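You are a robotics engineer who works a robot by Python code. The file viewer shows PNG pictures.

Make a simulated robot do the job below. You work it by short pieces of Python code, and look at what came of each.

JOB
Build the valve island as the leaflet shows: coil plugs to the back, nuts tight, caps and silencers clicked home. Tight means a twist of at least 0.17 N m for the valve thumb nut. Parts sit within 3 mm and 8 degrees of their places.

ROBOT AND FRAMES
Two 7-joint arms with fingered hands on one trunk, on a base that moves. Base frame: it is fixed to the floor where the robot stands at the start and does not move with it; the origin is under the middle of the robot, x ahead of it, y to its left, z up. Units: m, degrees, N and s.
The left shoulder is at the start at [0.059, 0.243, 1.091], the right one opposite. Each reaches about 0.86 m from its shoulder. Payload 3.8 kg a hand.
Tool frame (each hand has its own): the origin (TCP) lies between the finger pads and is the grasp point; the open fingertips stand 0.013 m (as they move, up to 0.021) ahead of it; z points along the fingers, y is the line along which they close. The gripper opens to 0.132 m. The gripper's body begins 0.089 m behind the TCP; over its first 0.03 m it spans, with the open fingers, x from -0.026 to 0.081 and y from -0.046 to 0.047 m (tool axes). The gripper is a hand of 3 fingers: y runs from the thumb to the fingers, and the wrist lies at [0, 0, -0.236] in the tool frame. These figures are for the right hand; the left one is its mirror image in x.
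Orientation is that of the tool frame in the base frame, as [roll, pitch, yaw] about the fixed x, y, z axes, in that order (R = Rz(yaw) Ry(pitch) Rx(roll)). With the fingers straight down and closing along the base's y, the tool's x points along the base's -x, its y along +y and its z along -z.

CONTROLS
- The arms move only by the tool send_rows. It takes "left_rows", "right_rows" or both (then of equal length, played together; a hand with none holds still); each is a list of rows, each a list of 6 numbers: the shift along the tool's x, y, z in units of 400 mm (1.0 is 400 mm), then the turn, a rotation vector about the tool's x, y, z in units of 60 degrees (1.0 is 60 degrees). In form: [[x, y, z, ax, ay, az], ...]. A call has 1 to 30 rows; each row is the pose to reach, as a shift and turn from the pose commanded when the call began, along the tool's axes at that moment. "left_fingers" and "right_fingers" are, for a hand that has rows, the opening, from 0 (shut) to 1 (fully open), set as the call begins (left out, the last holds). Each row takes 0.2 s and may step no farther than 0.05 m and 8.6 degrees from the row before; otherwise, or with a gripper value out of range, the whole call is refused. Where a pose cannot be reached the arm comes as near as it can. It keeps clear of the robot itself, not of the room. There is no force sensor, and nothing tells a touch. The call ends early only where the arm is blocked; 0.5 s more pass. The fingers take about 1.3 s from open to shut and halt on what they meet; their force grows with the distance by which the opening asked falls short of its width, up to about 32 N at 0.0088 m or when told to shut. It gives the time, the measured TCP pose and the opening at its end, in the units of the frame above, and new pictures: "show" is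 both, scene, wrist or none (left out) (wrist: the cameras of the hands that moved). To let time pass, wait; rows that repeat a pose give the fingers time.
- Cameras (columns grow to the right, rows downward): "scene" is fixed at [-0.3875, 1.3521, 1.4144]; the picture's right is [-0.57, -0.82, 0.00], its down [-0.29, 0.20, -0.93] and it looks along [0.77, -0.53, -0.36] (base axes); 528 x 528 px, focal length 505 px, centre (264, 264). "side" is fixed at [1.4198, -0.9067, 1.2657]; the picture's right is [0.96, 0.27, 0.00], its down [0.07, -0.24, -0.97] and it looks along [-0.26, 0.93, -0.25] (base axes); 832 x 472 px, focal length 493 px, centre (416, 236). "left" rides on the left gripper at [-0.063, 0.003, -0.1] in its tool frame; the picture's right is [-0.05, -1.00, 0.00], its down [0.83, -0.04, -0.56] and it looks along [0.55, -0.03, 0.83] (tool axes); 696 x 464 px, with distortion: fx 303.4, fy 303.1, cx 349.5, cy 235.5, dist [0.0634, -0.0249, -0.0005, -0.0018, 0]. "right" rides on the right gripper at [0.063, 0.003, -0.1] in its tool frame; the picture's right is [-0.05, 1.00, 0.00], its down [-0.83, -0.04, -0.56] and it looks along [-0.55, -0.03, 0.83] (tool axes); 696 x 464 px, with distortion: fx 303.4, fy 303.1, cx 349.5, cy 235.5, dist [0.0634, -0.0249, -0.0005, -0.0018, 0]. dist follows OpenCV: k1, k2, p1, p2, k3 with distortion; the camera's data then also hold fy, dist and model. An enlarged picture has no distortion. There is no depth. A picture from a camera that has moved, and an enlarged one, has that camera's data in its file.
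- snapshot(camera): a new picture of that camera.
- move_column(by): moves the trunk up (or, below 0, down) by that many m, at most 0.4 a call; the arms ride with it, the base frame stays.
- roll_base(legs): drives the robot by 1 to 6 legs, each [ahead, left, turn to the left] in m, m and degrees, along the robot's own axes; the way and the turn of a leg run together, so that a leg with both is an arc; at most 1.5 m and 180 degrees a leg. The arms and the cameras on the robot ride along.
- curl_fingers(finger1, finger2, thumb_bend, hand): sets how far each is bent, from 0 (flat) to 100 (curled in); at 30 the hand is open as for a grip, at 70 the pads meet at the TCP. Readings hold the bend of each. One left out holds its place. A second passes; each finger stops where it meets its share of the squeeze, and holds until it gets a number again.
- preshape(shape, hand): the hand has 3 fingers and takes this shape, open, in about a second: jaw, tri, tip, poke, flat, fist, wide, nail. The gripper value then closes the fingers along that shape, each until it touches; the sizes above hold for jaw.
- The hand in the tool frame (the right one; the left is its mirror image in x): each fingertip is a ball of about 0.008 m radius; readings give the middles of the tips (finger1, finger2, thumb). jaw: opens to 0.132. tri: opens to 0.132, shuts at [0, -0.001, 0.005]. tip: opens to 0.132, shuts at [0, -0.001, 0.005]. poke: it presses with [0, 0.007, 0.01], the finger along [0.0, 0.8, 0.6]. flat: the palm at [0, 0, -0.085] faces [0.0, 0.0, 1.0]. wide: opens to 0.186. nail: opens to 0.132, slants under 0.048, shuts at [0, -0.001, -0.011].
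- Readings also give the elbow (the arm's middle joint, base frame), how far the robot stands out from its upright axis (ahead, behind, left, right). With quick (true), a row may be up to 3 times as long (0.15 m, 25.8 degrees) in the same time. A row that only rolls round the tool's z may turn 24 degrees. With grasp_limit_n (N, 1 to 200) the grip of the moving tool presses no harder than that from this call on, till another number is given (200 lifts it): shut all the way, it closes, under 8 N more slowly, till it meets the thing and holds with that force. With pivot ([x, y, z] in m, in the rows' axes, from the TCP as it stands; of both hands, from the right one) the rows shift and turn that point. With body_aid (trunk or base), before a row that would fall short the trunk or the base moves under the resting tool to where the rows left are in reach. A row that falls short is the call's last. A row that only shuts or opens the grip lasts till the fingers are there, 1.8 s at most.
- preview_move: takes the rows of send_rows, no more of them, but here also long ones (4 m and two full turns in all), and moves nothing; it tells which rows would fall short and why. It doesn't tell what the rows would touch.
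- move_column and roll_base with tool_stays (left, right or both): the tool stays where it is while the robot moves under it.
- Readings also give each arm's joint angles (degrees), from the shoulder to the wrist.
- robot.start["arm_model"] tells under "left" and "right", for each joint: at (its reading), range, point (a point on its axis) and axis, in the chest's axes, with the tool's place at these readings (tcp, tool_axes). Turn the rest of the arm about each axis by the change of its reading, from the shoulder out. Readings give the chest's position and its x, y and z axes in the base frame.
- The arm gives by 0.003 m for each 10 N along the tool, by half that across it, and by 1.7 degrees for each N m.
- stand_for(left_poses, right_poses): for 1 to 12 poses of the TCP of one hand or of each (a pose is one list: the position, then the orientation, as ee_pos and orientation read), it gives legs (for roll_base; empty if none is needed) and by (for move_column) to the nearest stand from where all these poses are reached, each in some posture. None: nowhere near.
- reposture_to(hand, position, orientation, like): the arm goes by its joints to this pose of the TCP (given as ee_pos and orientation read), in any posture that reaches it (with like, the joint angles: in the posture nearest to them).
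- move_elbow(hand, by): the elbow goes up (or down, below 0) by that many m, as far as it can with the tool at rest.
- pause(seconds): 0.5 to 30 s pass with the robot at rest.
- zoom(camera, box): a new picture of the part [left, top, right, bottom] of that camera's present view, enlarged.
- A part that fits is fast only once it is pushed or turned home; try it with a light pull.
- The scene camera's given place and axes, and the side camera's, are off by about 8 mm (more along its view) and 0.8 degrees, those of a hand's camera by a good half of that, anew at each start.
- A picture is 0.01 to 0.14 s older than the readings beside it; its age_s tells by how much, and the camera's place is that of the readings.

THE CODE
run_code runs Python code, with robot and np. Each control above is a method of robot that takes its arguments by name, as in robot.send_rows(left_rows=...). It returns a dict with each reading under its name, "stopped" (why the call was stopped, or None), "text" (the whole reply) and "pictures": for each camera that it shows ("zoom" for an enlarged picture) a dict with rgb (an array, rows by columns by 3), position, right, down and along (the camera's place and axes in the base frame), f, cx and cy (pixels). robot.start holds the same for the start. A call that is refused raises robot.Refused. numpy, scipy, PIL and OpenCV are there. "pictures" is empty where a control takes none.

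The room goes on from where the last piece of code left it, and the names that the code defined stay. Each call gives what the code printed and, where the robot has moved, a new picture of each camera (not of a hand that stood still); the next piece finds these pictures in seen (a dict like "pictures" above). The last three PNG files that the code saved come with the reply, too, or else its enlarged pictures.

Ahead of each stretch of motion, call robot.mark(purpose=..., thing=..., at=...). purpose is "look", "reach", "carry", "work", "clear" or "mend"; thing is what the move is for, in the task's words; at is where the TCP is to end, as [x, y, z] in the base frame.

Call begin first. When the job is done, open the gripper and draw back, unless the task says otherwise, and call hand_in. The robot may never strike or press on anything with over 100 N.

Request:
begin()

```text
The code runs in /workdir/runs/start0.
time_s: 0.0
left_ee_pos: [0.4147, 0.4461, 1.1312]
left_orientation: [-180.0, 0.0, -179.9]
left_finger_gap: 0.1319
left_shape: jaw
left_bend: [30.0, 30.0, 30.0]
left_fingertips: [[-0.0121, 0.074, 0.0046], [0.0117, 0.0739, 0.0056], [-0.0002, -0.0739, 0.0037]]
left_joint angles: [20.8, 129.6, 15.6, 86.1, -52.0, 100.8, -77.5]
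left_elbow: [0.1276, 0.4869, 1.2946]
right_ee_pos: [0.299, 0.0546, 1.0944]
right_orientation: [180.0, 0.0, -180.0]
right_finger_gap: 0.132
right_shape: jaw
right_bend: [30.0, 30.0, 30.0]
right_fingertips: [[0.0114, 0.0738, 0.0052], [-0.0107, 0.0735, 0.0046], [-0.0004, -0.0752, 0.0045]]
right_joint angles: [129.1, 28.8, -50.3, 105.8, -65.4, 109.5, -156.5]
right_elbow: [0.3843, -0.2116, 1.2198]
trunk travel left (down, up): [-0.4, 0.082]
robot x, y, heading: [-0.0013, 0.003, 0.3]
stands out: [0.502, 0.28, 0.56, 0.3]
chest position: [0.033, -0.0004, 1.1014]
chest axes: [[0.9148, 0.0, -0.4039], [0.0, 1.0, 0.0], [0.4039, 0.0, 0.9148]]
at 0 s; pictures: scene, right, left, side
```

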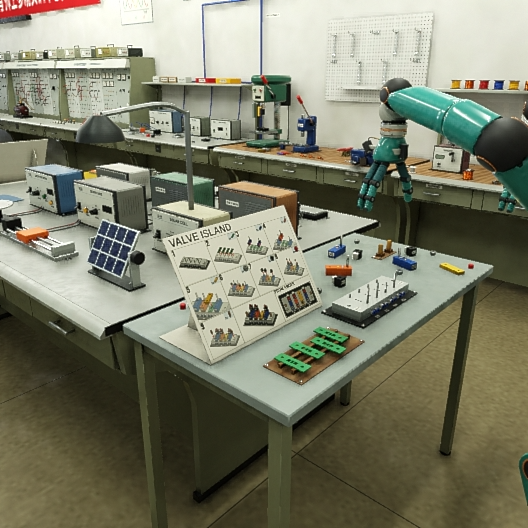

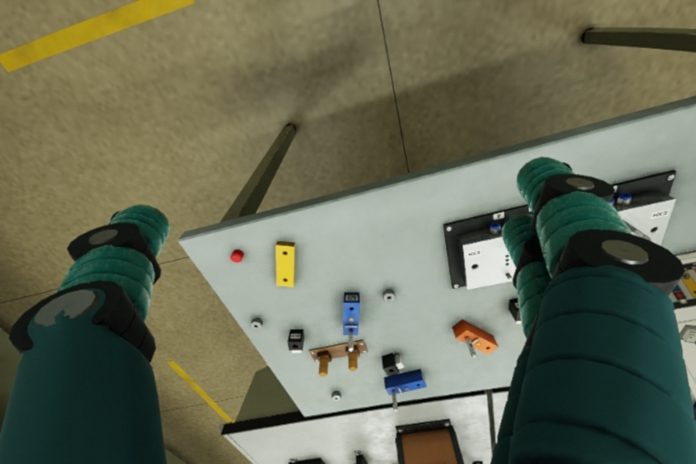

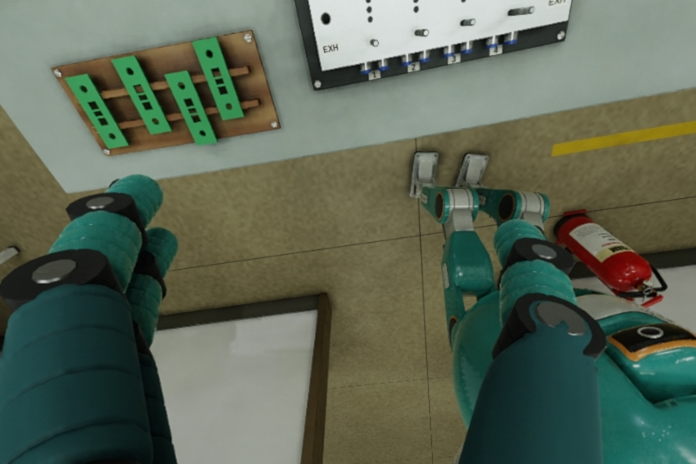

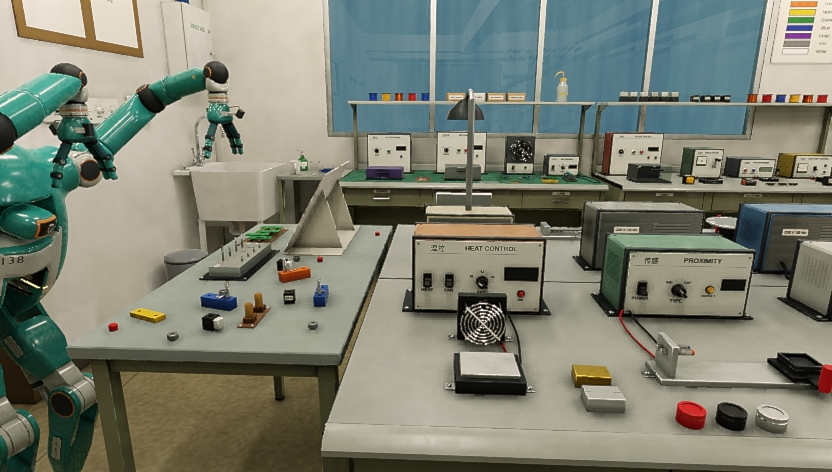

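```python
import numpy as np, cv2
from PIL import Image
print(robot.start.keys())
print(robot.start['arm_model'])
def save(p,name):
    Image.fromarray(np.asarray(p['rgb']).astype(np.uint8)).save(name)
r=robot.zoom(camera='scene',box=[160,200,330,370]); z=r['pictures']['zoom']; print(z['rgb'].shape,{k:v for k,v in z.items() if k!='rgb'})
save(z,'leaf.png')
r=robot.zoom(camera='scene',box=[310,220,480,390]); save(r['pictures']['zoom'],'parts.png')
r=robot.zoom(camera='side',box=[90,210,390,380]); save(r['pictures']['zoom'],'parts2.png')
```

```text
dict_keys(['stopped', 'text', 'time_s', 'left_ee_pos', 'left_orientation', 'left_finger_gap', 'left_shape', 'left_bend', 'left_fingertips', 'left_joint angles', 'left_elbow', 'right_ee_pos', 'right_orientation', 'right_finger_gap', 'right_shape', 'right_bend', 'right_fingertips', 'right_joint angles', 'right_elbow', 'trunk travel left (down, up)', 'robot x, y, heading', 'stands out', 'chest position', 'chest axes', 'pictures', 'arm_model'])
{'left': {'at': [20.76, 129.58, 15.6, 86.05, -52.04, 100.82, -77.46], 'range': [[-66.0, 170.0], [-23.0, 147.0], [-147.0, 147.0], [2.0, 144.0], [-164.0, 164.0], [-115.0, 115.0], [-172.0, 172.0]], 'point': [[0.02, 0.1739, 0.0], [0.0272, 0.2425, 0.0013], [0.0142, 0.3178, 0.0606], [0.0077, 0.4855, 0.2144], [0.0784, 0.4887, 0.2847], [0.2406, 0.4455, 0.3978], [0.2628, 0.4455, 0.3475]], 'axis': [[0.0, -0.9553, -0.2955], [0.9351, -0.1048, 0.3386], [0.135, -0.7781, -0.6135], [0.5671, 0.5684, -0.5961], [-0.8013, 0.2132, -0.559], [0.1986, 0.9762, 0.0878], [-0.404, -0.0001, 0.9148]], 'slides': [False, False, False, False, False, False, False], 'tcp': [0.336, 0.4455, 0.1816], 'tool_axes': [[-0.9148, 0.0, -0.404], [0.0, 1.0, 0.0001], [0.404, 0.0001, -0.9148]]}, 'right': {'at': [129.07, 28.77, -50.3, 105.82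, -65.42, 109.52, -156.46], 'range': [[-66.0, 170.0], [-23.0, 147.0], [-147.0, 147.0], [2.0, 144.0], [-164.0, 164.0], [-115.0, 115.0], [-172.0, 172.0]], 'point': [[0.02, -0.1739, 0.0], [0.0358, -0.2331, 0.0318], [0.1094, -0.234, 0.0946], [0.2727, -0.2096, 0.2512], [0.2464, -0.1203, 0.2872], [0.1494, 0.0545, 0.3183], [0.1716, 0.0545, 0.268]], 'axis': [[0.0, -0.9553, 0.2955], [0.6303, -0.2294, -0.7417], [0.7606, -0.0092, 0.6492], [-0.5845, -0.4452, 0.6784], [-0.4794, 0.864, 0.154], [-0.8384, -0.3991, -0.3712], [0.4045, 0.0007, -0.9145]], 'slides': [False, False, False, False, False, False, False], 'tcp': [0.245, 0.0547, 0.1022], 'tool_axes': [[-0.9145, 0.0004, -0.4045], [0.0001, 1.0, 0.0008], [0.4045, 0.0007, -0.9145]]}}
(528, 528, 3) {'position': array([-0.3875,  1.3521,  1.4144]), 'right': array([-0.5694, -0.8221,  0.    ]), 'down': array([-0.2937,  0.2035, -0.934 ]), 'along': array([ 0.7678, -0.5318, -0.3573]), 'f': 1569.2, 'cx': 323.0, 'cy': 198.8, 'age_s': 0.104}
at 0 s; pictures: leaf.png, parts.png, parts2.png
```

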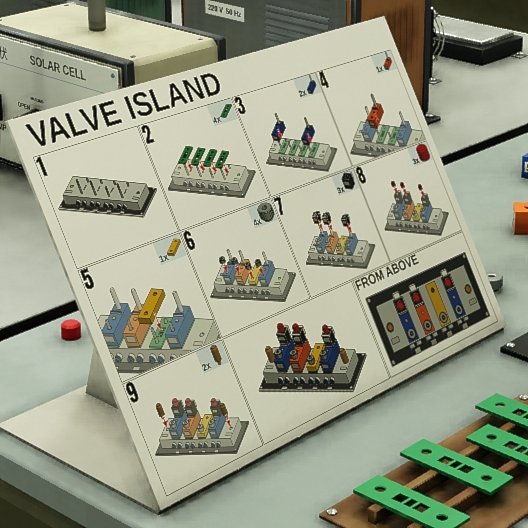

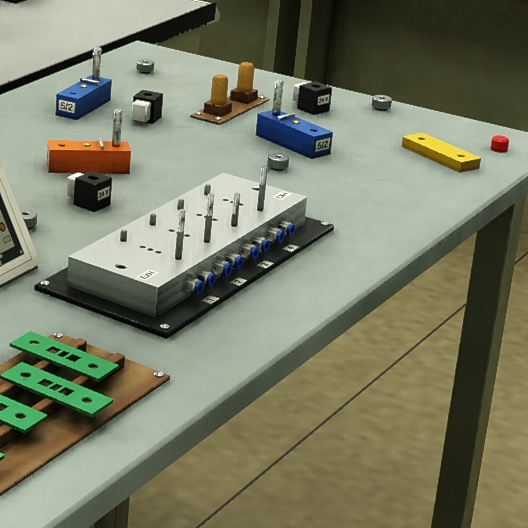

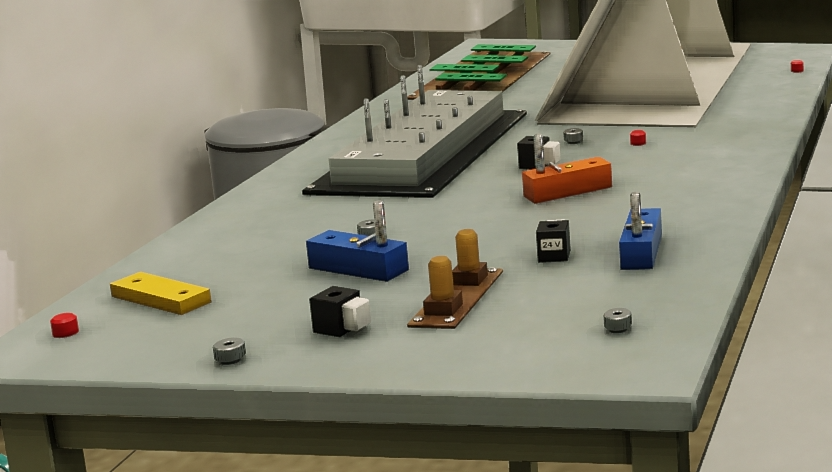

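```python
def zz(cam,box,name=None,scale=1):
    r=robot.zoom(camera=cam,box=[int(b) for b in box]); z=r['pictures']['zoom']
    if name:
        im=np.asarray(z['rgb']).astype(np.uint8)
        if scale!=1: im=cv2.resize(im,None,fx=scale,fy=scale,interpolation=cv2.INTER_CUBIC)
        Image.fromarray(im).save(name)
    return z
a=zz('scene',[168,230,246,308],'l1.png',2)
b=zz('scene',[235,205,313,283],'l2.png',2)
c=zz('scene',[240,265,325,350],'l3.png',2)
```

```text
at 0 s; pictures: l1.png, l2.png, l3.png
```

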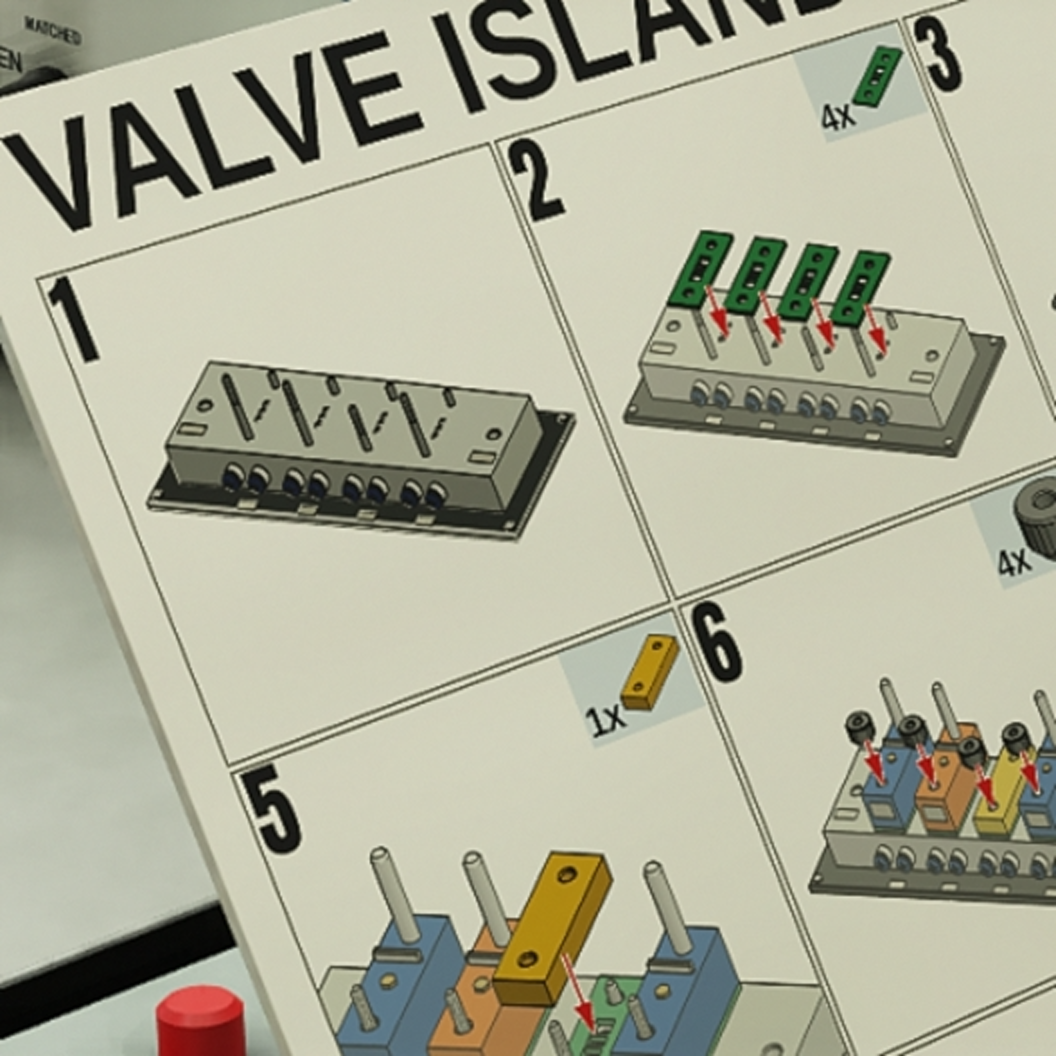

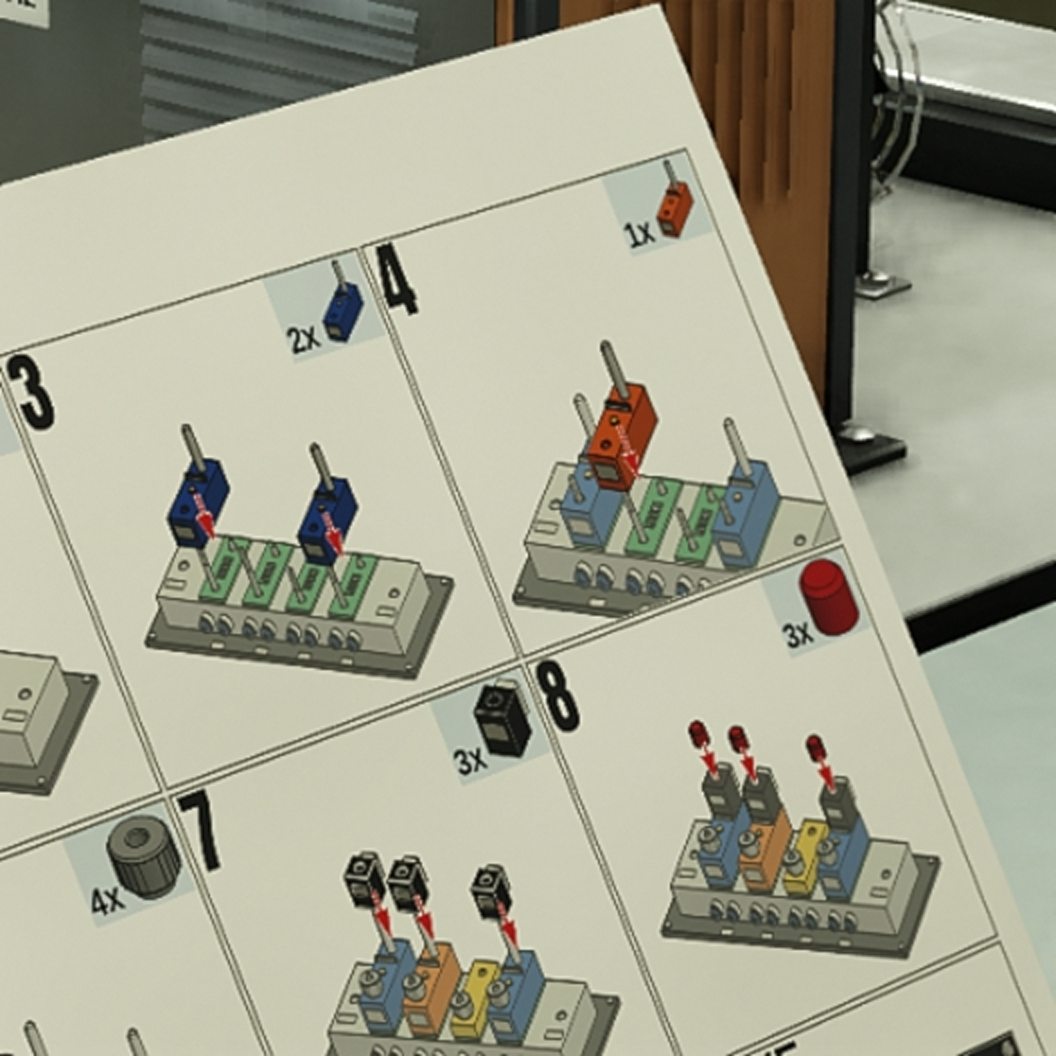

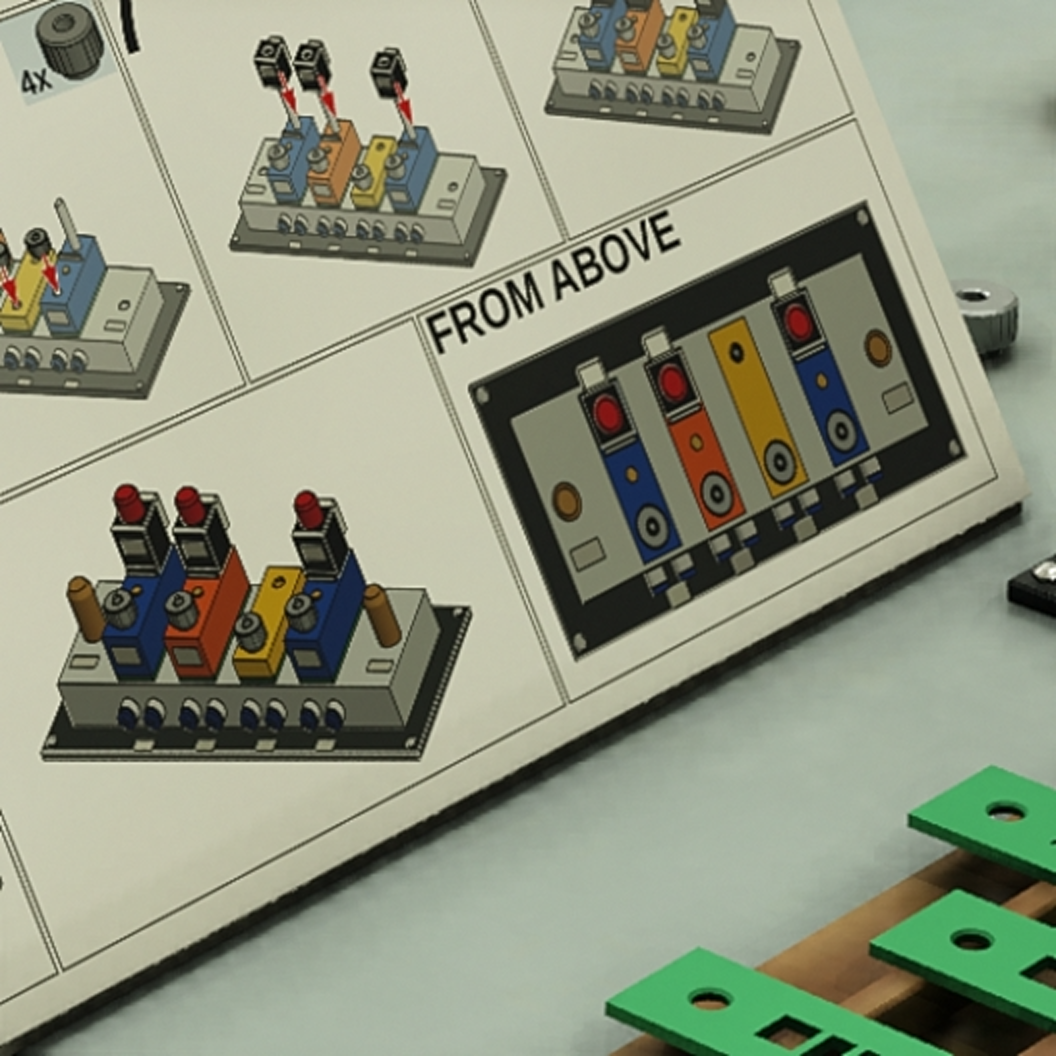

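```python
a=zz('scene',[178,275,266,363],'l1.png',2)
b=zz('scene',[255,310,370,400],'l2.png',2)
c=zz('scene',[320,260,425,345],'l3.png',2)
```

```text
at 0 s; pictures: l1.png, l2.png, l3.png
```

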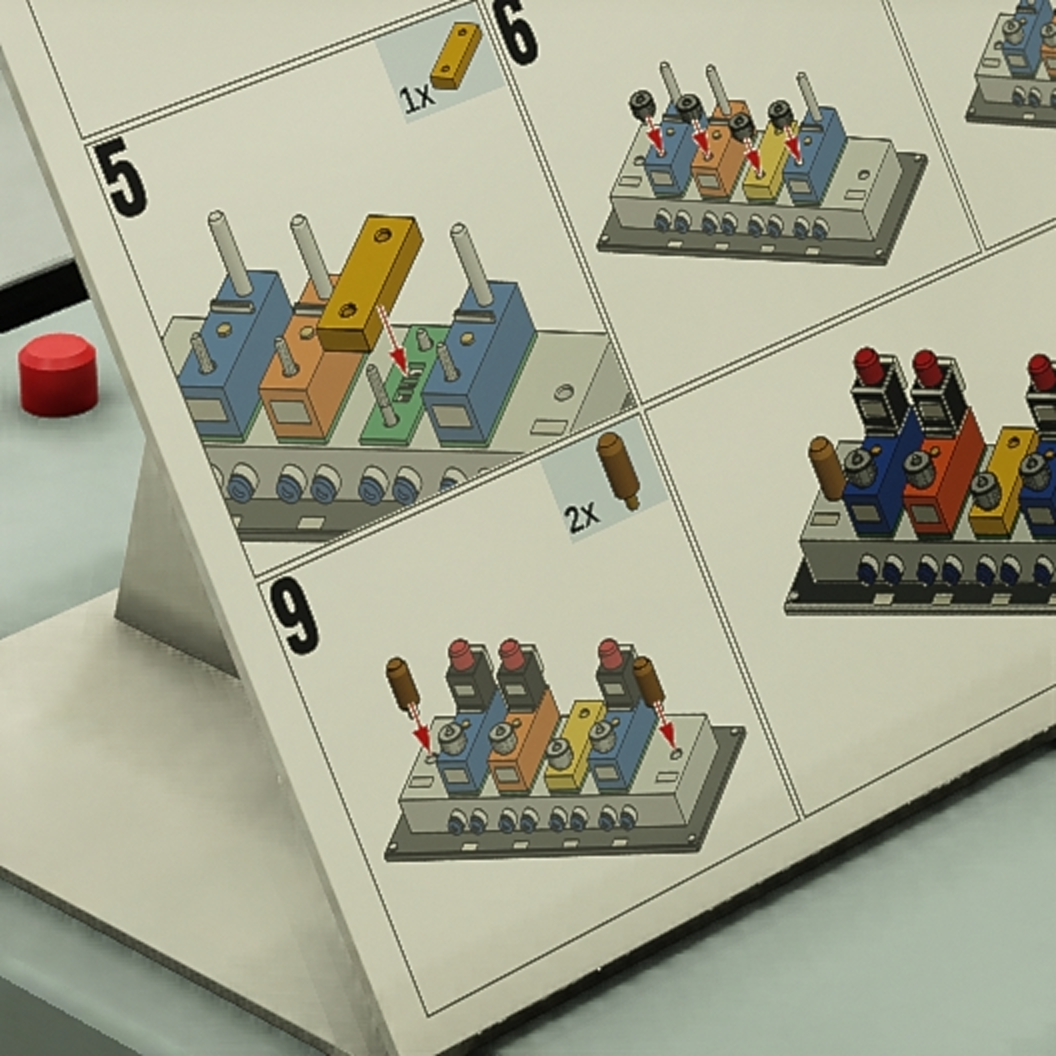

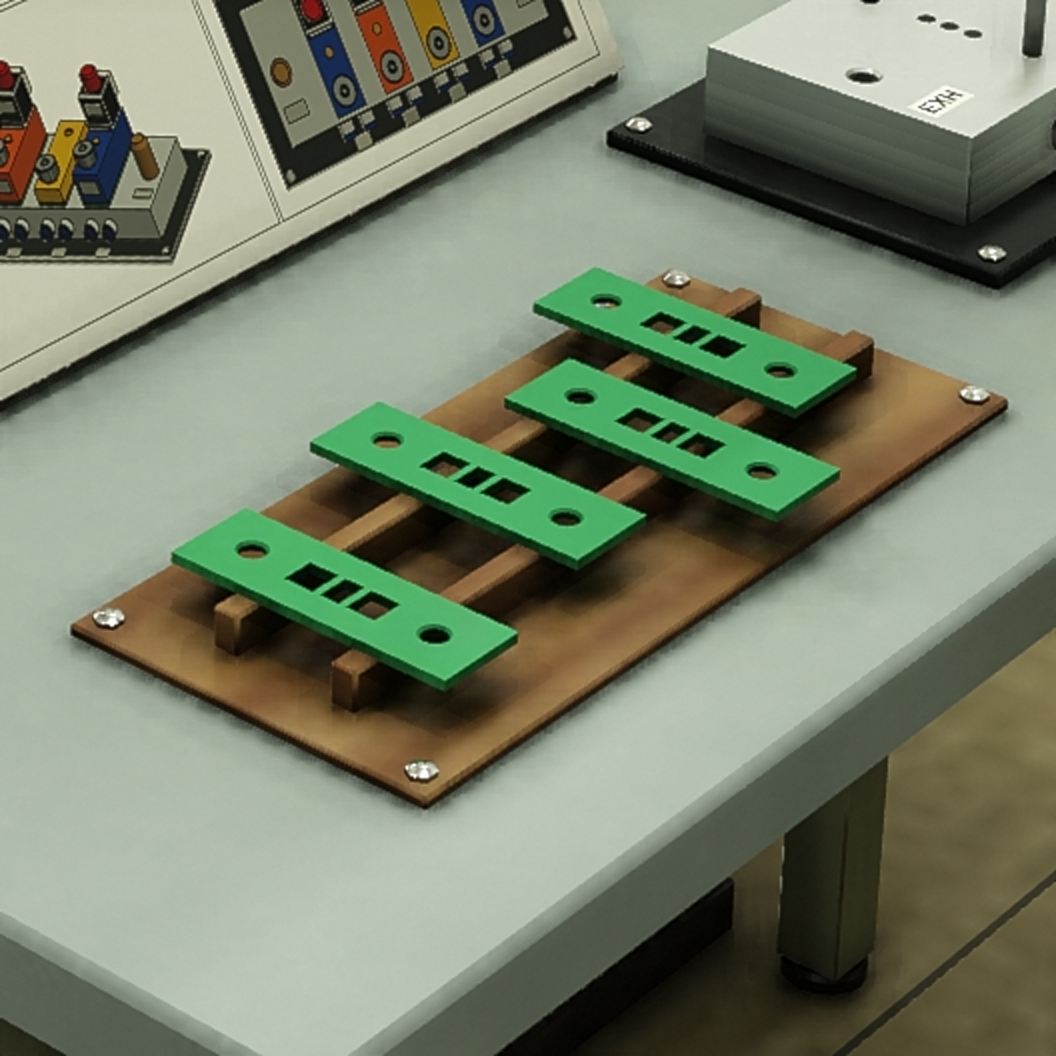

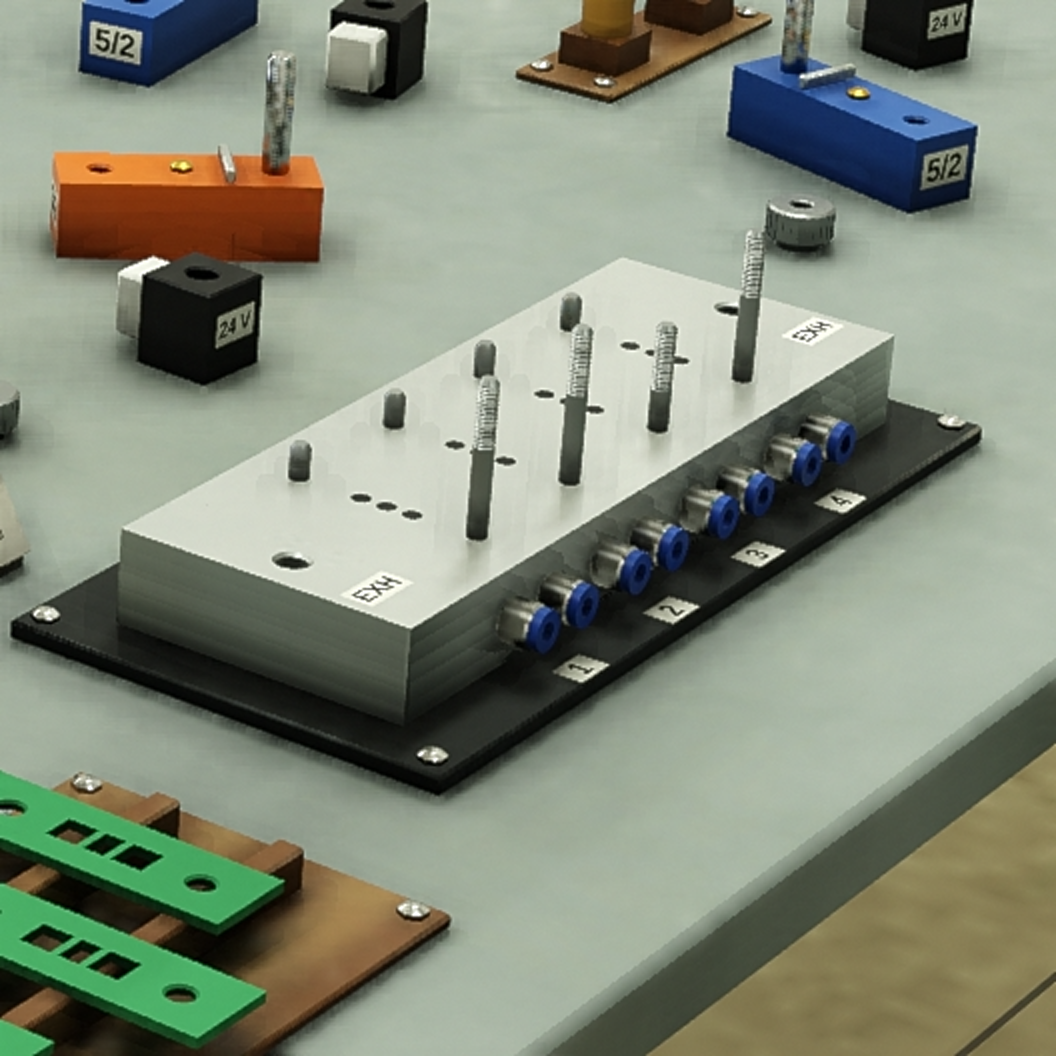

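```python
S0=robot.start['pictures']
for k,p in S0.items(): print(k,{kk:(np.round(v,4) if isinstance(v,np.ndarray) else v) for kk,v in p.items() if kk!='rgb'})
a=zz('right',[200,220,520,433],'l1.png',2);print({k:v for k,v in a.items() if k!='rgb'},a['rgb'].shape)
b=zz('left',[30,0,310,187],'l2.png',2)
c=zz('left',[280,0,590,130],'l3.png',2);print({k:v for k,v in c.items() if k!='rgb'},c['rgb'].shape)
```

```text
scene {'position': array([-0.3875,  1.3521,  1.4144]), 'right': array([-0.5694, -0.8221,  0.    ]), 'down': array([-0.2937,  0.2035, -0.934 ]), 'along': array([ 0.7678, -0.5318, -0.3573]), 'f': 505.2, 'cx': 264.0, 'cy': 264.0, 'age_s': 0.104}
right {'position': array([0.2361, 0.0583, 1.1967]), 'right': array([0.0525, 0.9986, 0.0014]), 'down': array([ 0.8294, -0.0444,  0.5569]), 'along': array([ 0.5561, -0.0281, -0.8306]), 'f': 303.4, 'cx': 349.5, 'cy': 235.5, 'fy': 303.1, 'dist': array([ 0.0634, -0.0249, -0.0005, -0.0018,  0.    ]), 'model': 'radial', 'age_s': 0.091}
left {'position': array([0.4778, 0.4486, 1.2312]), 'right': array([ 5.280e-02, -9.987e-01, -6.000e-04]), 'down': array([-0.8313, -0.0444,  0.5541]), 'along': array([-0.5534, -0.0288, -0.8325]), 'f': 303.4, 'cx': 349.5, 'cy': 235.5, 'fy': 303.1, 'dist': array([ 0.0634, -0.0249, -0.0005, -0.0018,  0.    ]), 'model': 'radial', 'age_s': 0.083}
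side {'position': array([ 1.4198, -0.9067,  1.2657]), 'right': array([0.9641, 0.2657, 0.    ]), 'down': array([ 0.0665, -0.2414, -0.9681]), 'along': array([-0.2572,  0.9333, -0.2504]), 'f': 493.3, 'cx': 416.0, 'cy': 236.0, 'age_s': 0.112}
{'position': array([0.2361, 0.0583, 1.1967]), 'right': array([0.0525, 0.9986, 0.0014]), 'down': array([ 0.8294, -0.0444,  0.5569]), 'along': array([ 0.5561, -0.0281, -0.8306]), 'f': 666.7, 'cx': 324.8, 'cy': 34.0, 'age_s': 0.091} (460, 696, 3)
{'position': array([0.4778, 0.4486, 1.2312]), 'right': array([ 5.280e-02, -9.987e-01, -6.000e-04]), 'down': array([-0.8313, -0.0444,  0.5541]), 'along': array([-0.5534, -0.0288, -0.8325]), 'f': 698.1, 'cx': 157.9, 'cy': 529.6, 'age_s': 0.083} (460, 696, 3)
at 0 s; pictures: l1.png, l2.png, l3.png
```

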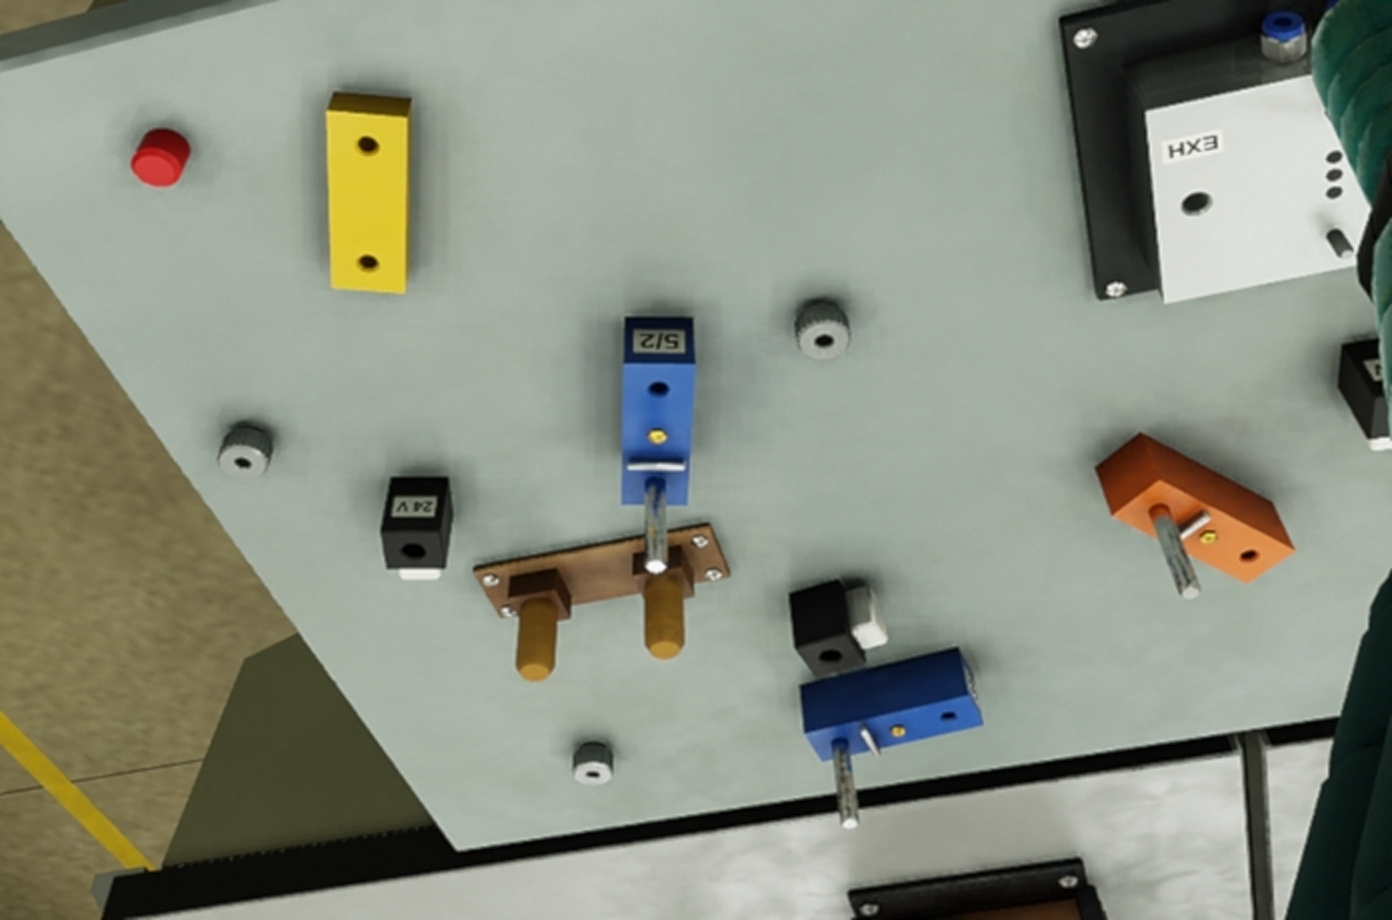

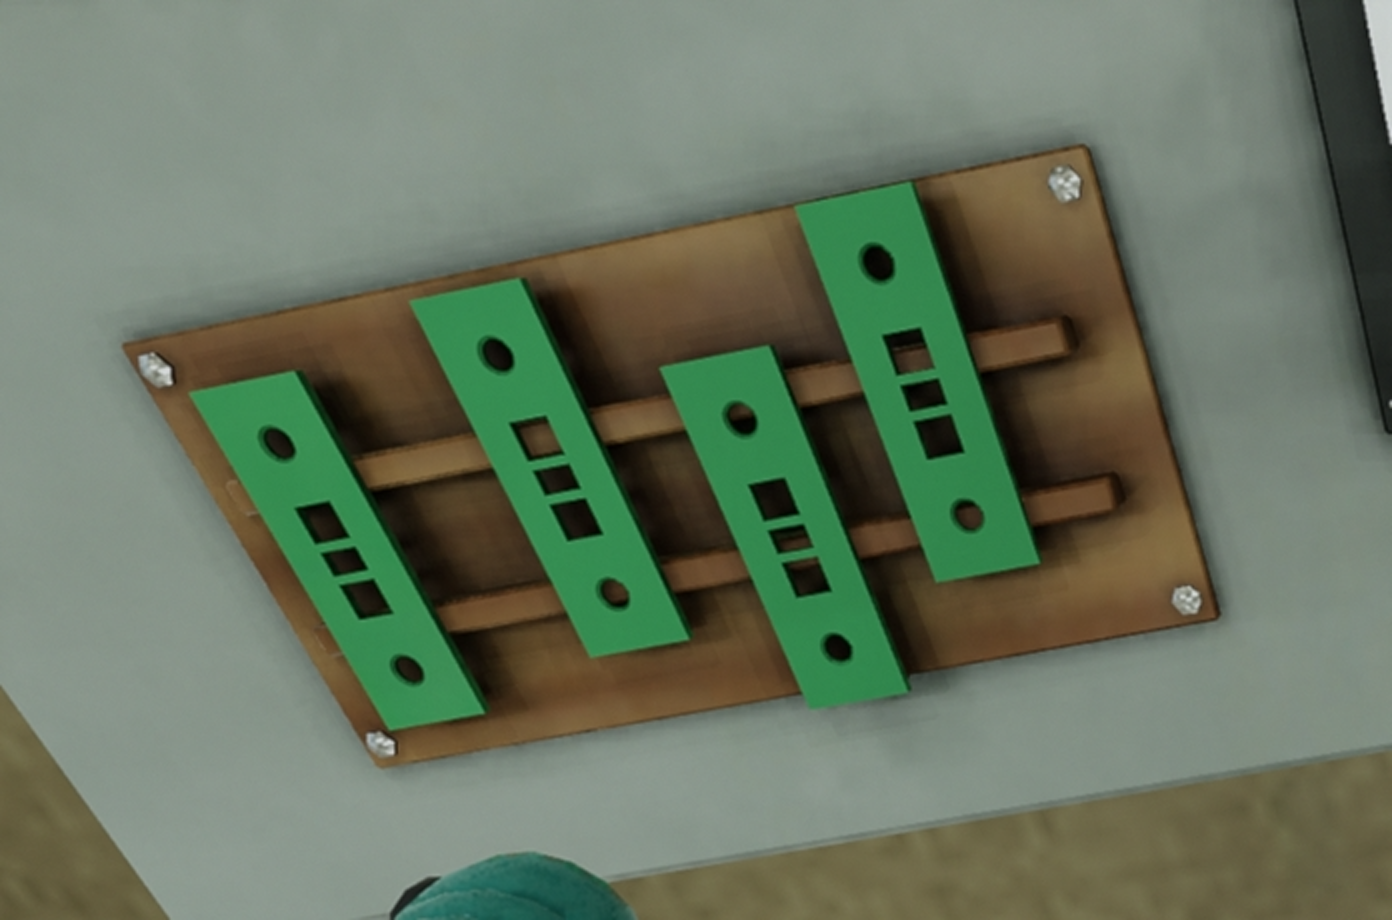

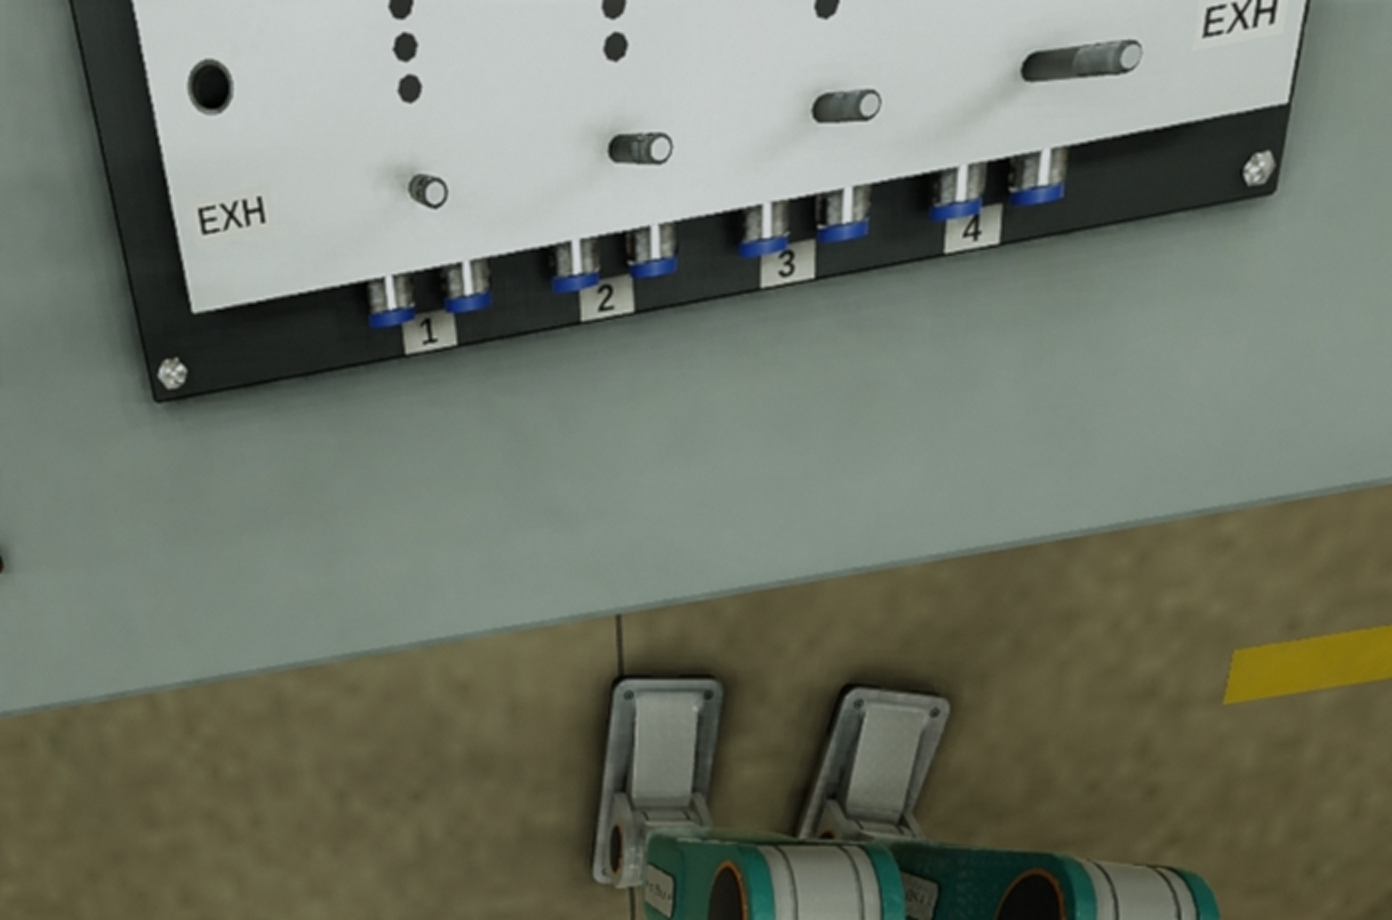

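```python
import time,os,pickle
print(os.getcwd())
lib=r'''
import numpy as np, cv2, pickle, time
from PIL import Image
from scipy.spatial.transform import Rotation as Rot
from scipy.optimize import least_squares
from scipy import ndimage as ndi
np.set_printoptions(precision=4,suppress=True,linewidth=160)
def RPY(o): return Rot.from_euler('xyz',o,degrees=True).as_matrix()
def toRPY(R): return Rot.from_matrix(R).as_euler('xyz',degrees=True)
def RV(v): return Rot.from_rotvec(v).as_matrix()
def Rz(d): return RV([0,0,np.radians(d)])
def Ry(d): return RV([0,np.radians(d),0])
def Rx(d): return RV([np.radians(d),0,0])
def orth(M):
    u,s,vt=np.linalg.svd(M); return u@vt
SIZE={'scene':(528,528),'side':(832,472),'left':(696,464),'right':(696,464)}
F0={'scene':505.2,'side':493.3,'left':303.4,'right':303.4}
C0={'scene':(264,264),'side':(416,236),'left':(349.5,235.5),'right':(349.5,235.5)}
DIST=np.array([0.0634,-0.0249,-0.0005,-0.0018,0])
'''
open('lib0.py','w').write(lib); exec(lib)
t=time.time()
z=zz('right',[300,200,416,277]); print(time.time()-t, z['rgb'].shape, {k:v for k,v in z.items() if k!='rgb'})
z=zz('right',[0,0,116,77]); print(time.time()-t, z['rgb'].shape, {k:v for k,v in z.items() if k!='rgb'})
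z=zz('right',[0,0,116,116]); print(time.time()-t, z['rgb'].shape, {k:v for k,v in z.items() if k!='rgb'})
z=zz('side',[100,200,238,278]); print(time.time()-t, z['rgb'].shape, {k:v for k,v in z.items() if k!='rgb'})
z=zz('scene',[100,200,188,288]); print(time.time()-t, z['rgb'].shape, {k:v for k,v in z.items() if k!='rgb'})
r=robot.zoom(camera='right',box=[300,200,416,277]); print(r.keys()); print(r['text'])
print(robot.start['text'])
print([m for m in dir(robot) if not m.startswith('_')])
```

```text
/workdir/runs/start0
1.2823927402496338 (460, 696, 3) {'position': array([0.2361, 0.0583, 1.1967]), 'right': array([0.0525, 0.9986, 0.0014]), 'down': array([ 0.8294, -0.0444,  0.5569]), 'along': array([ 0.5561, -0.0281, -0.8306]), 'f': 1811.9, 'cx': 297.3, 'cy': 211.9, 'age_s': 0.091}
2.470534324645996 (460, 696, 3) {'position': array([0.2361, 0.0583, 1.1967]), 'right': array([0.0525, 0.9986, 0.0014]), 'down': array([ 0.8294, -0.0444,  0.5569]), 'along': array([ 0.5561, -0.0281, -0.8306]), 'f': 1860.2, 'cx': 2060.9, 'cy': 1389.9, 'age_s': 0.091}
3.6687076091766357 (460, 696, 3) {'position': array([0.2361, 0.0583, 1.1967]), 'right': array([0.0525, 0.9986, 0.0014]), 'down': array([ 0.8294, -0.0444,  0.5569]), 'along': array([ 0.5561, -0.0281, -0.8306]), 'f': 1241.0, 'cx': 1425.6, 'cy': 927.2, 'age_s': 0.091}
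4.760425329208374 (472, 832, 3) {'position': array([ 1.4198, -0.9067,  1.2657]), 'right': array([0.9641, 0.2657, 0.    ]), 'down': array([ 0.0665, -0.2414, -0.9681]), 'along': array([-0.2572,  0.9333, -0.2504]), 'f': 2973.9, 'cx': 1905.2, 'cy': 217.9, 'age_s': 0.112}
5.731077671051025 (528, 528, 3) {'position': array([-0.3875,  1.3521,  1.4144]), 'right': array([-0.5694, -0.8221,  0.    ]), 'down': array([-0.2937,  0.2035, -0.934 ]), 'along': array([ 0.7678, -0.5318, -0.3573]), 'f': 3031.4, 'cx': 984.0, 'cy': 384.0, 'age_s': 0.104}
dict_keys(['stopped', 'text', '5.97 times; it has an f, cx and cy of its own', 'pictures'])
5.97 times; it has an f, cx and cy of its own
time_s: 0.0
left_ee_pos: [0.4147, 0.4461, 1.1312]
left_orientation: [-180.0, 0.0, -179.9]
left_finger_gap: 0.1319
left_shape: jaw
left_bend: [30.0, 30.0, 30.0]
left_fingertips: [[-0.0121, 0.074, 0.0046], [0.0117, 0.0739, 0.0056], [-0.0002, -0.0739, 0.0037]]
left_joint angles: [20.8, 129.6, 15.6, 86.1, -52.0, 100.8, -77.5]
left_elbow: [0.1276, 0.4869, 1.2946]
right_ee_pos: [0.299, 0.0546, 1.0944]
right_orientation: [180.0, 0.0, -180.0]
right_finger_gap: 0.132
right_shape: jaw
right_bend: [30.0, 30.0, 30.0]
right_fingertips: [[0.0114, 0.0738, 0.0052], [-0.0107, 0.0735, 0.0046], [-0.0004, -0.0752, 0.0045]]
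right_joint angles: [129.1, 28.8, -50.3, 105.8, -65.4, 109.5, -156.5]
right_elbow: [0.3843, -0.2116, 1.2198]
trunk travel left (down, up): [-0.4, 0.082]
robot x, y, heading: [-0.0013, 0.003, 0.3]
stands out: [0.502, 0.28, 0.56, 0.3]
chest position: [0.033, -0.0004, 1.1014]
chest axes: [[0.9148, 0.0, -0.4039], [0.0, 1.0, 0.0], [0.4039, 0.0, 0.9148]]
['Refused', 'start']
at 0 s; pictures: 017_zoom.png, 018_zoom.png, 019_zoom.png
```

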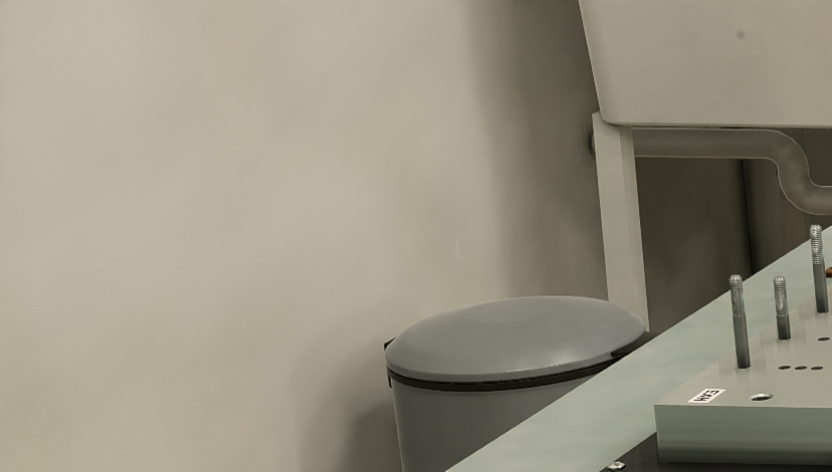

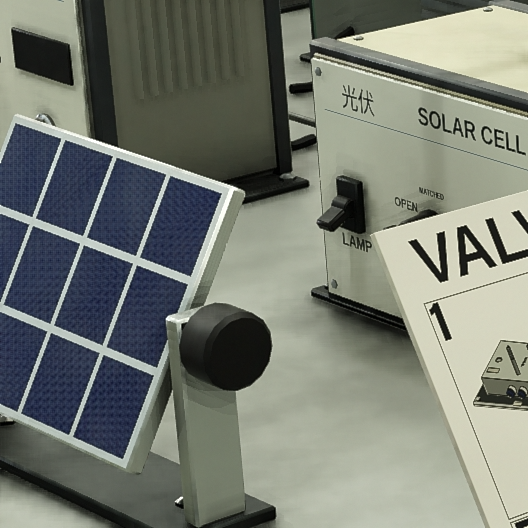

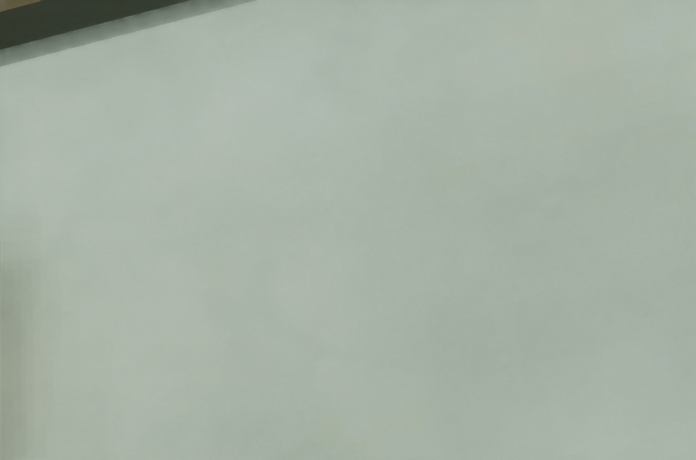

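```python
lib=r'''
CAL={c:np.zeros(6) for c in SIZE}
def dist_px(cam,xn,yn):
    if cam in('left','right'):
        k1,k2,p1,p2,_=DIST; r2=xn*xn+yn*yn; rad=1+k1*r2+k2*r2*r2
        xd=xn*rad+2*p1*xn*yn+p2*(r2+2*xn*xn); yd=yn*rad+p1*(r2+2*yn*yn)+2*p2*xn*yn
        return 303.4*xd+349.5,303.1*yd+235.5
    return F0[cam]*xn+C0[cam][0],F0[cam]*yn+C0[cam][1]
def undist_px(cam,u,v):
    if cam in('left','right'):
        p=cv2.undistortPoints(np.array([[[u,v]]],float),np.array([[303.4,0,349.5],[0,303.1,235.5],[0,0,1]]),DIST)[0,0]; return p[0],p[1]
    return (u-C0[cam][0])/F0[cam],(v-C0[cam][1])/F0[cam]
class View:
    def __init__(s,cam,img,f,cx,cy,pos,R):
        s.cam=cam;s.img=img;s.f=f;s.cx=cx;s.cy=cy;s.pos0=np.array(pos);s.R0=orth(R);s.d=np.zeros(6);s.fix=None
    def pose(s,cal=None,d=None):
        if s.fix is not None and cal is None and d is None: return s.fix
        c=CAL[s.cam] if cal is None else cal
        d=s.d if d is None else d
        R=s.R0@RV(c[:3]); p=s.pos0+s.R0@c[3:6]
        return p+d[3:], RV(d[:3])@R
    def proj(s,P,pose=None):
        p,R=s.pose() if pose is None else pose
        q=(np.asarray(P,float)-p)@R
        return np.stack([s.f*q[...,0]/q[...,2]+s.cx,s.f*q[...,1]/q[...,2]+s.cy],-1)
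    def ray(s,uv):
        p,R=s.pose(); uv=np.asarray(uv,float)
        d=np.stack([(uv[...,0]-s.cx)/s.f,(uv[...,1]-s.cy)/s.f,np.ones(uv.shape[:-1])],-1)@R.T
        return p,d/np.linalg.norm(d,axis=-1,keepdims=True)
    def onz(s,uv,z):
        p,d=s.ray(uv); return p+d*((z-p[2])/d[...,2])[...,None]
def picR(p): return np.array([p['right'],p['down'],p['along']]).T
def mosaic(cam,box,mag=6):
    W,H=SIZE[cam]; tw=int(W/mag); th=int(H/mag)
    l,t,r,b=[int(round(x)) for x in box]; l=max(l,0);t=max(t,0);r=min(r,W);b=min(b,H)
    ov=6 if cam in('left','right') else 2
    def starts(a,b,w,M):
        if b-a<=w: return [int(min(max((a+b-w)//2,0),M-w))]
        n=int(np.ceil((b-a-ov)/(w-ov))); return [int(round(x)) for x in np.linspace(a,b-w,n)]
    tiles=[]
    for y in starts(t,b,th,H):
        for x in starts(l,r,tw,W):
            tiles.append(robot.zoom(camera=cam,box=[x,y,x+tw,y+th])['pictures']['zoom'])
    f=F0[cam]*mag
    x0=min(-z['cx']/z['f'] for z in tiles);y0=min(-z['cy']/z['f'] for z in tiles)
    x1=max((z['rgb'].shape[1]-z['cx'])/z['f'] for z in tiles);y1=max((z['rgb'].shape[0]-z['cy'])/z['f'] for z in tiles)
    cx=-x0*f;cy=-y0*f;w=int((x1-x0)*f);h=int((y1-y0)*f)
    acc=np.zeros((h,w,3),np.float32);wt=np.zeros((h,w),np.float32)
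    for z in tiles:
        k=f/z['f']; M=np.array([[k,0,cx-0.5-k*(z['cx']-0.5)],[0,k,cy-0.5-k*(z['cy']-0.5)]])
        im=np.asarray(z['rgb']).astype(np.float32); hh,ww=im.shape[:2]
        m=np.minimum(np.minimum(np.arange(hh)+1,hh-np.arange(hh))[:,None],np.minimum(np.arange(ww)+1,ww-np.arange(ww))[None,:]).astype(np.float32)
        m=np.minimum(m,12)**2
        mw=cv2.warpAffine(m,M,(w,h),flags=cv2.INTER_LINEAR)
        acc+=cv2.warpAffine(im,M,(w,h),flags=cv2.INTER_CUBIC,borderMode=cv2.BORDER_REPLICATE)*mw[...,None]; wt+=mw
    img=np.clip(acc/np.maximum(wt,1e-6)[...,None],0,255).astype(np.uint8)
    v=View(cam,img,f,cx-0.5,cy-0.5,tiles[0]['position'],picR(tiles[0])); v.valid=wt>0.5
    return v
def show(v,name,box=None,scale=None,pts=None,lines=None,grid=True,maxw=1400,ret=False,gamma=None):
    h,w=v.img.shape[:2]
    l,t,r,b=[0,0,w,h] if box is None else [int(round(x)) for x in box]
    l=max(l,0);t=max(t,0);r=min(r,w);b=min(b,h)
    if scale is None: scale=min(maxw/(r-l),1100/(b-t))
    im=v.img[t:b,l:r]
    if gamma: im=(255*(im/255.)**gamma).astype(np.uint8)
    im=cv2.resize(im,None,fx=scale,fy=scale,interpolation=cv2.INTER_CUBIC if scale>=1 else cv2.INTER_AREA).copy()
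    T=lambda p:((p[0]-l+0.5)*scale-0.5,(p[1]-t+0.5)*scale-0.5)
    if grid:
        st=[s for s in(10,20,50,100,200,500) if s*scale>=70][0]
        for x in range(-(-l//st)*st,r,st):
            X=int(T((x,0))[0]); cv2.line(im,(X,0),(X,10),(255,0,255),1); cv2.putText(im,str(x),(X+2,20),0,0.42,(255,0,255),1,cv2.LINE_AA)
        for y in range(-(-t//st)*st,b,st):
            Y=int(T((0,y))[1]); cv2.line(im,(0,Y),(10,Y),(255,0,255),1); cv2.putText(im,str(y),(11,Y+4),0,0.42,(255,0,255),1,cv2.LINE_AA)
    if lines is not None:
        for L in lines:
            q=np.array([T(p) for p in L]); 
            if np.all(np.abs(q)<1e5): cv2.polylines(im,[np.round(q*16).astype(np.int32)],False,(255,0,255),1,cv2.LINE_AA,4)
    if pts is not None:
        it=pts.items() if isinstance(pts,dict) else [('',p) for p in pts]
        for k,p in it:
            X,Y=T(p)
            if abs(X)<1e5 and abs(Y)<1e5:
                cv2.circle(im,(int(X*16),int(Y*16)),24,(255,0,0) if k else (0,255,255),-1,cv2.LINE_AA,4)
                if k: cv2.putText(im,str(k),(int(X)+4,int(Y)-4),0,0.45,(255,0,0),1,cv2.LINE_AA)
    if ret: return im
    Image.fromarray(im).save(name); return (l,t,scale)
def tri(obs):
    A=np.zeros((3,3));b=np.zeros(3)
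    for v,uv in obs:
        p,d=v.ray(uv); M=np.eye(3)-np.outer(d,d); A+=M;b+=M@p
    P=np.linalg.solve(A,b)
    return P,[np.round(v.proj(P)-np.array(uv),1) for v,uv in obs]
'''
open('lib1.py','w').write(lib); exec(lib)
V={}
V['sc0']=mosaic('scene',[255,225,500,395])
V['sd0']=mosaic('side',[90,215,395,365])
V['r0']=mosaic('right',[220,160,696,420])
V['l0']=mosaic('left',[40,0,590,165])
for k in V: print(k,V[k].img.shape)
print(show(V['sc0'],'a.png',scale=1)); print(show(V['sd0'],'b.png',scale=1)); print(show(V['r0'],'c.png',scale=0.6))
```

```text
sc0 (1019, 1469, 3)
sd0 (901, 1830, 3)
r0 (1542, 2794, 3)
l0 (973, 3209, 3)
(0, 0, 1)
(0, 0, 1)
(0, 0, 0.6)
at 0 s; pictures: a.png, b.png, c.png
```

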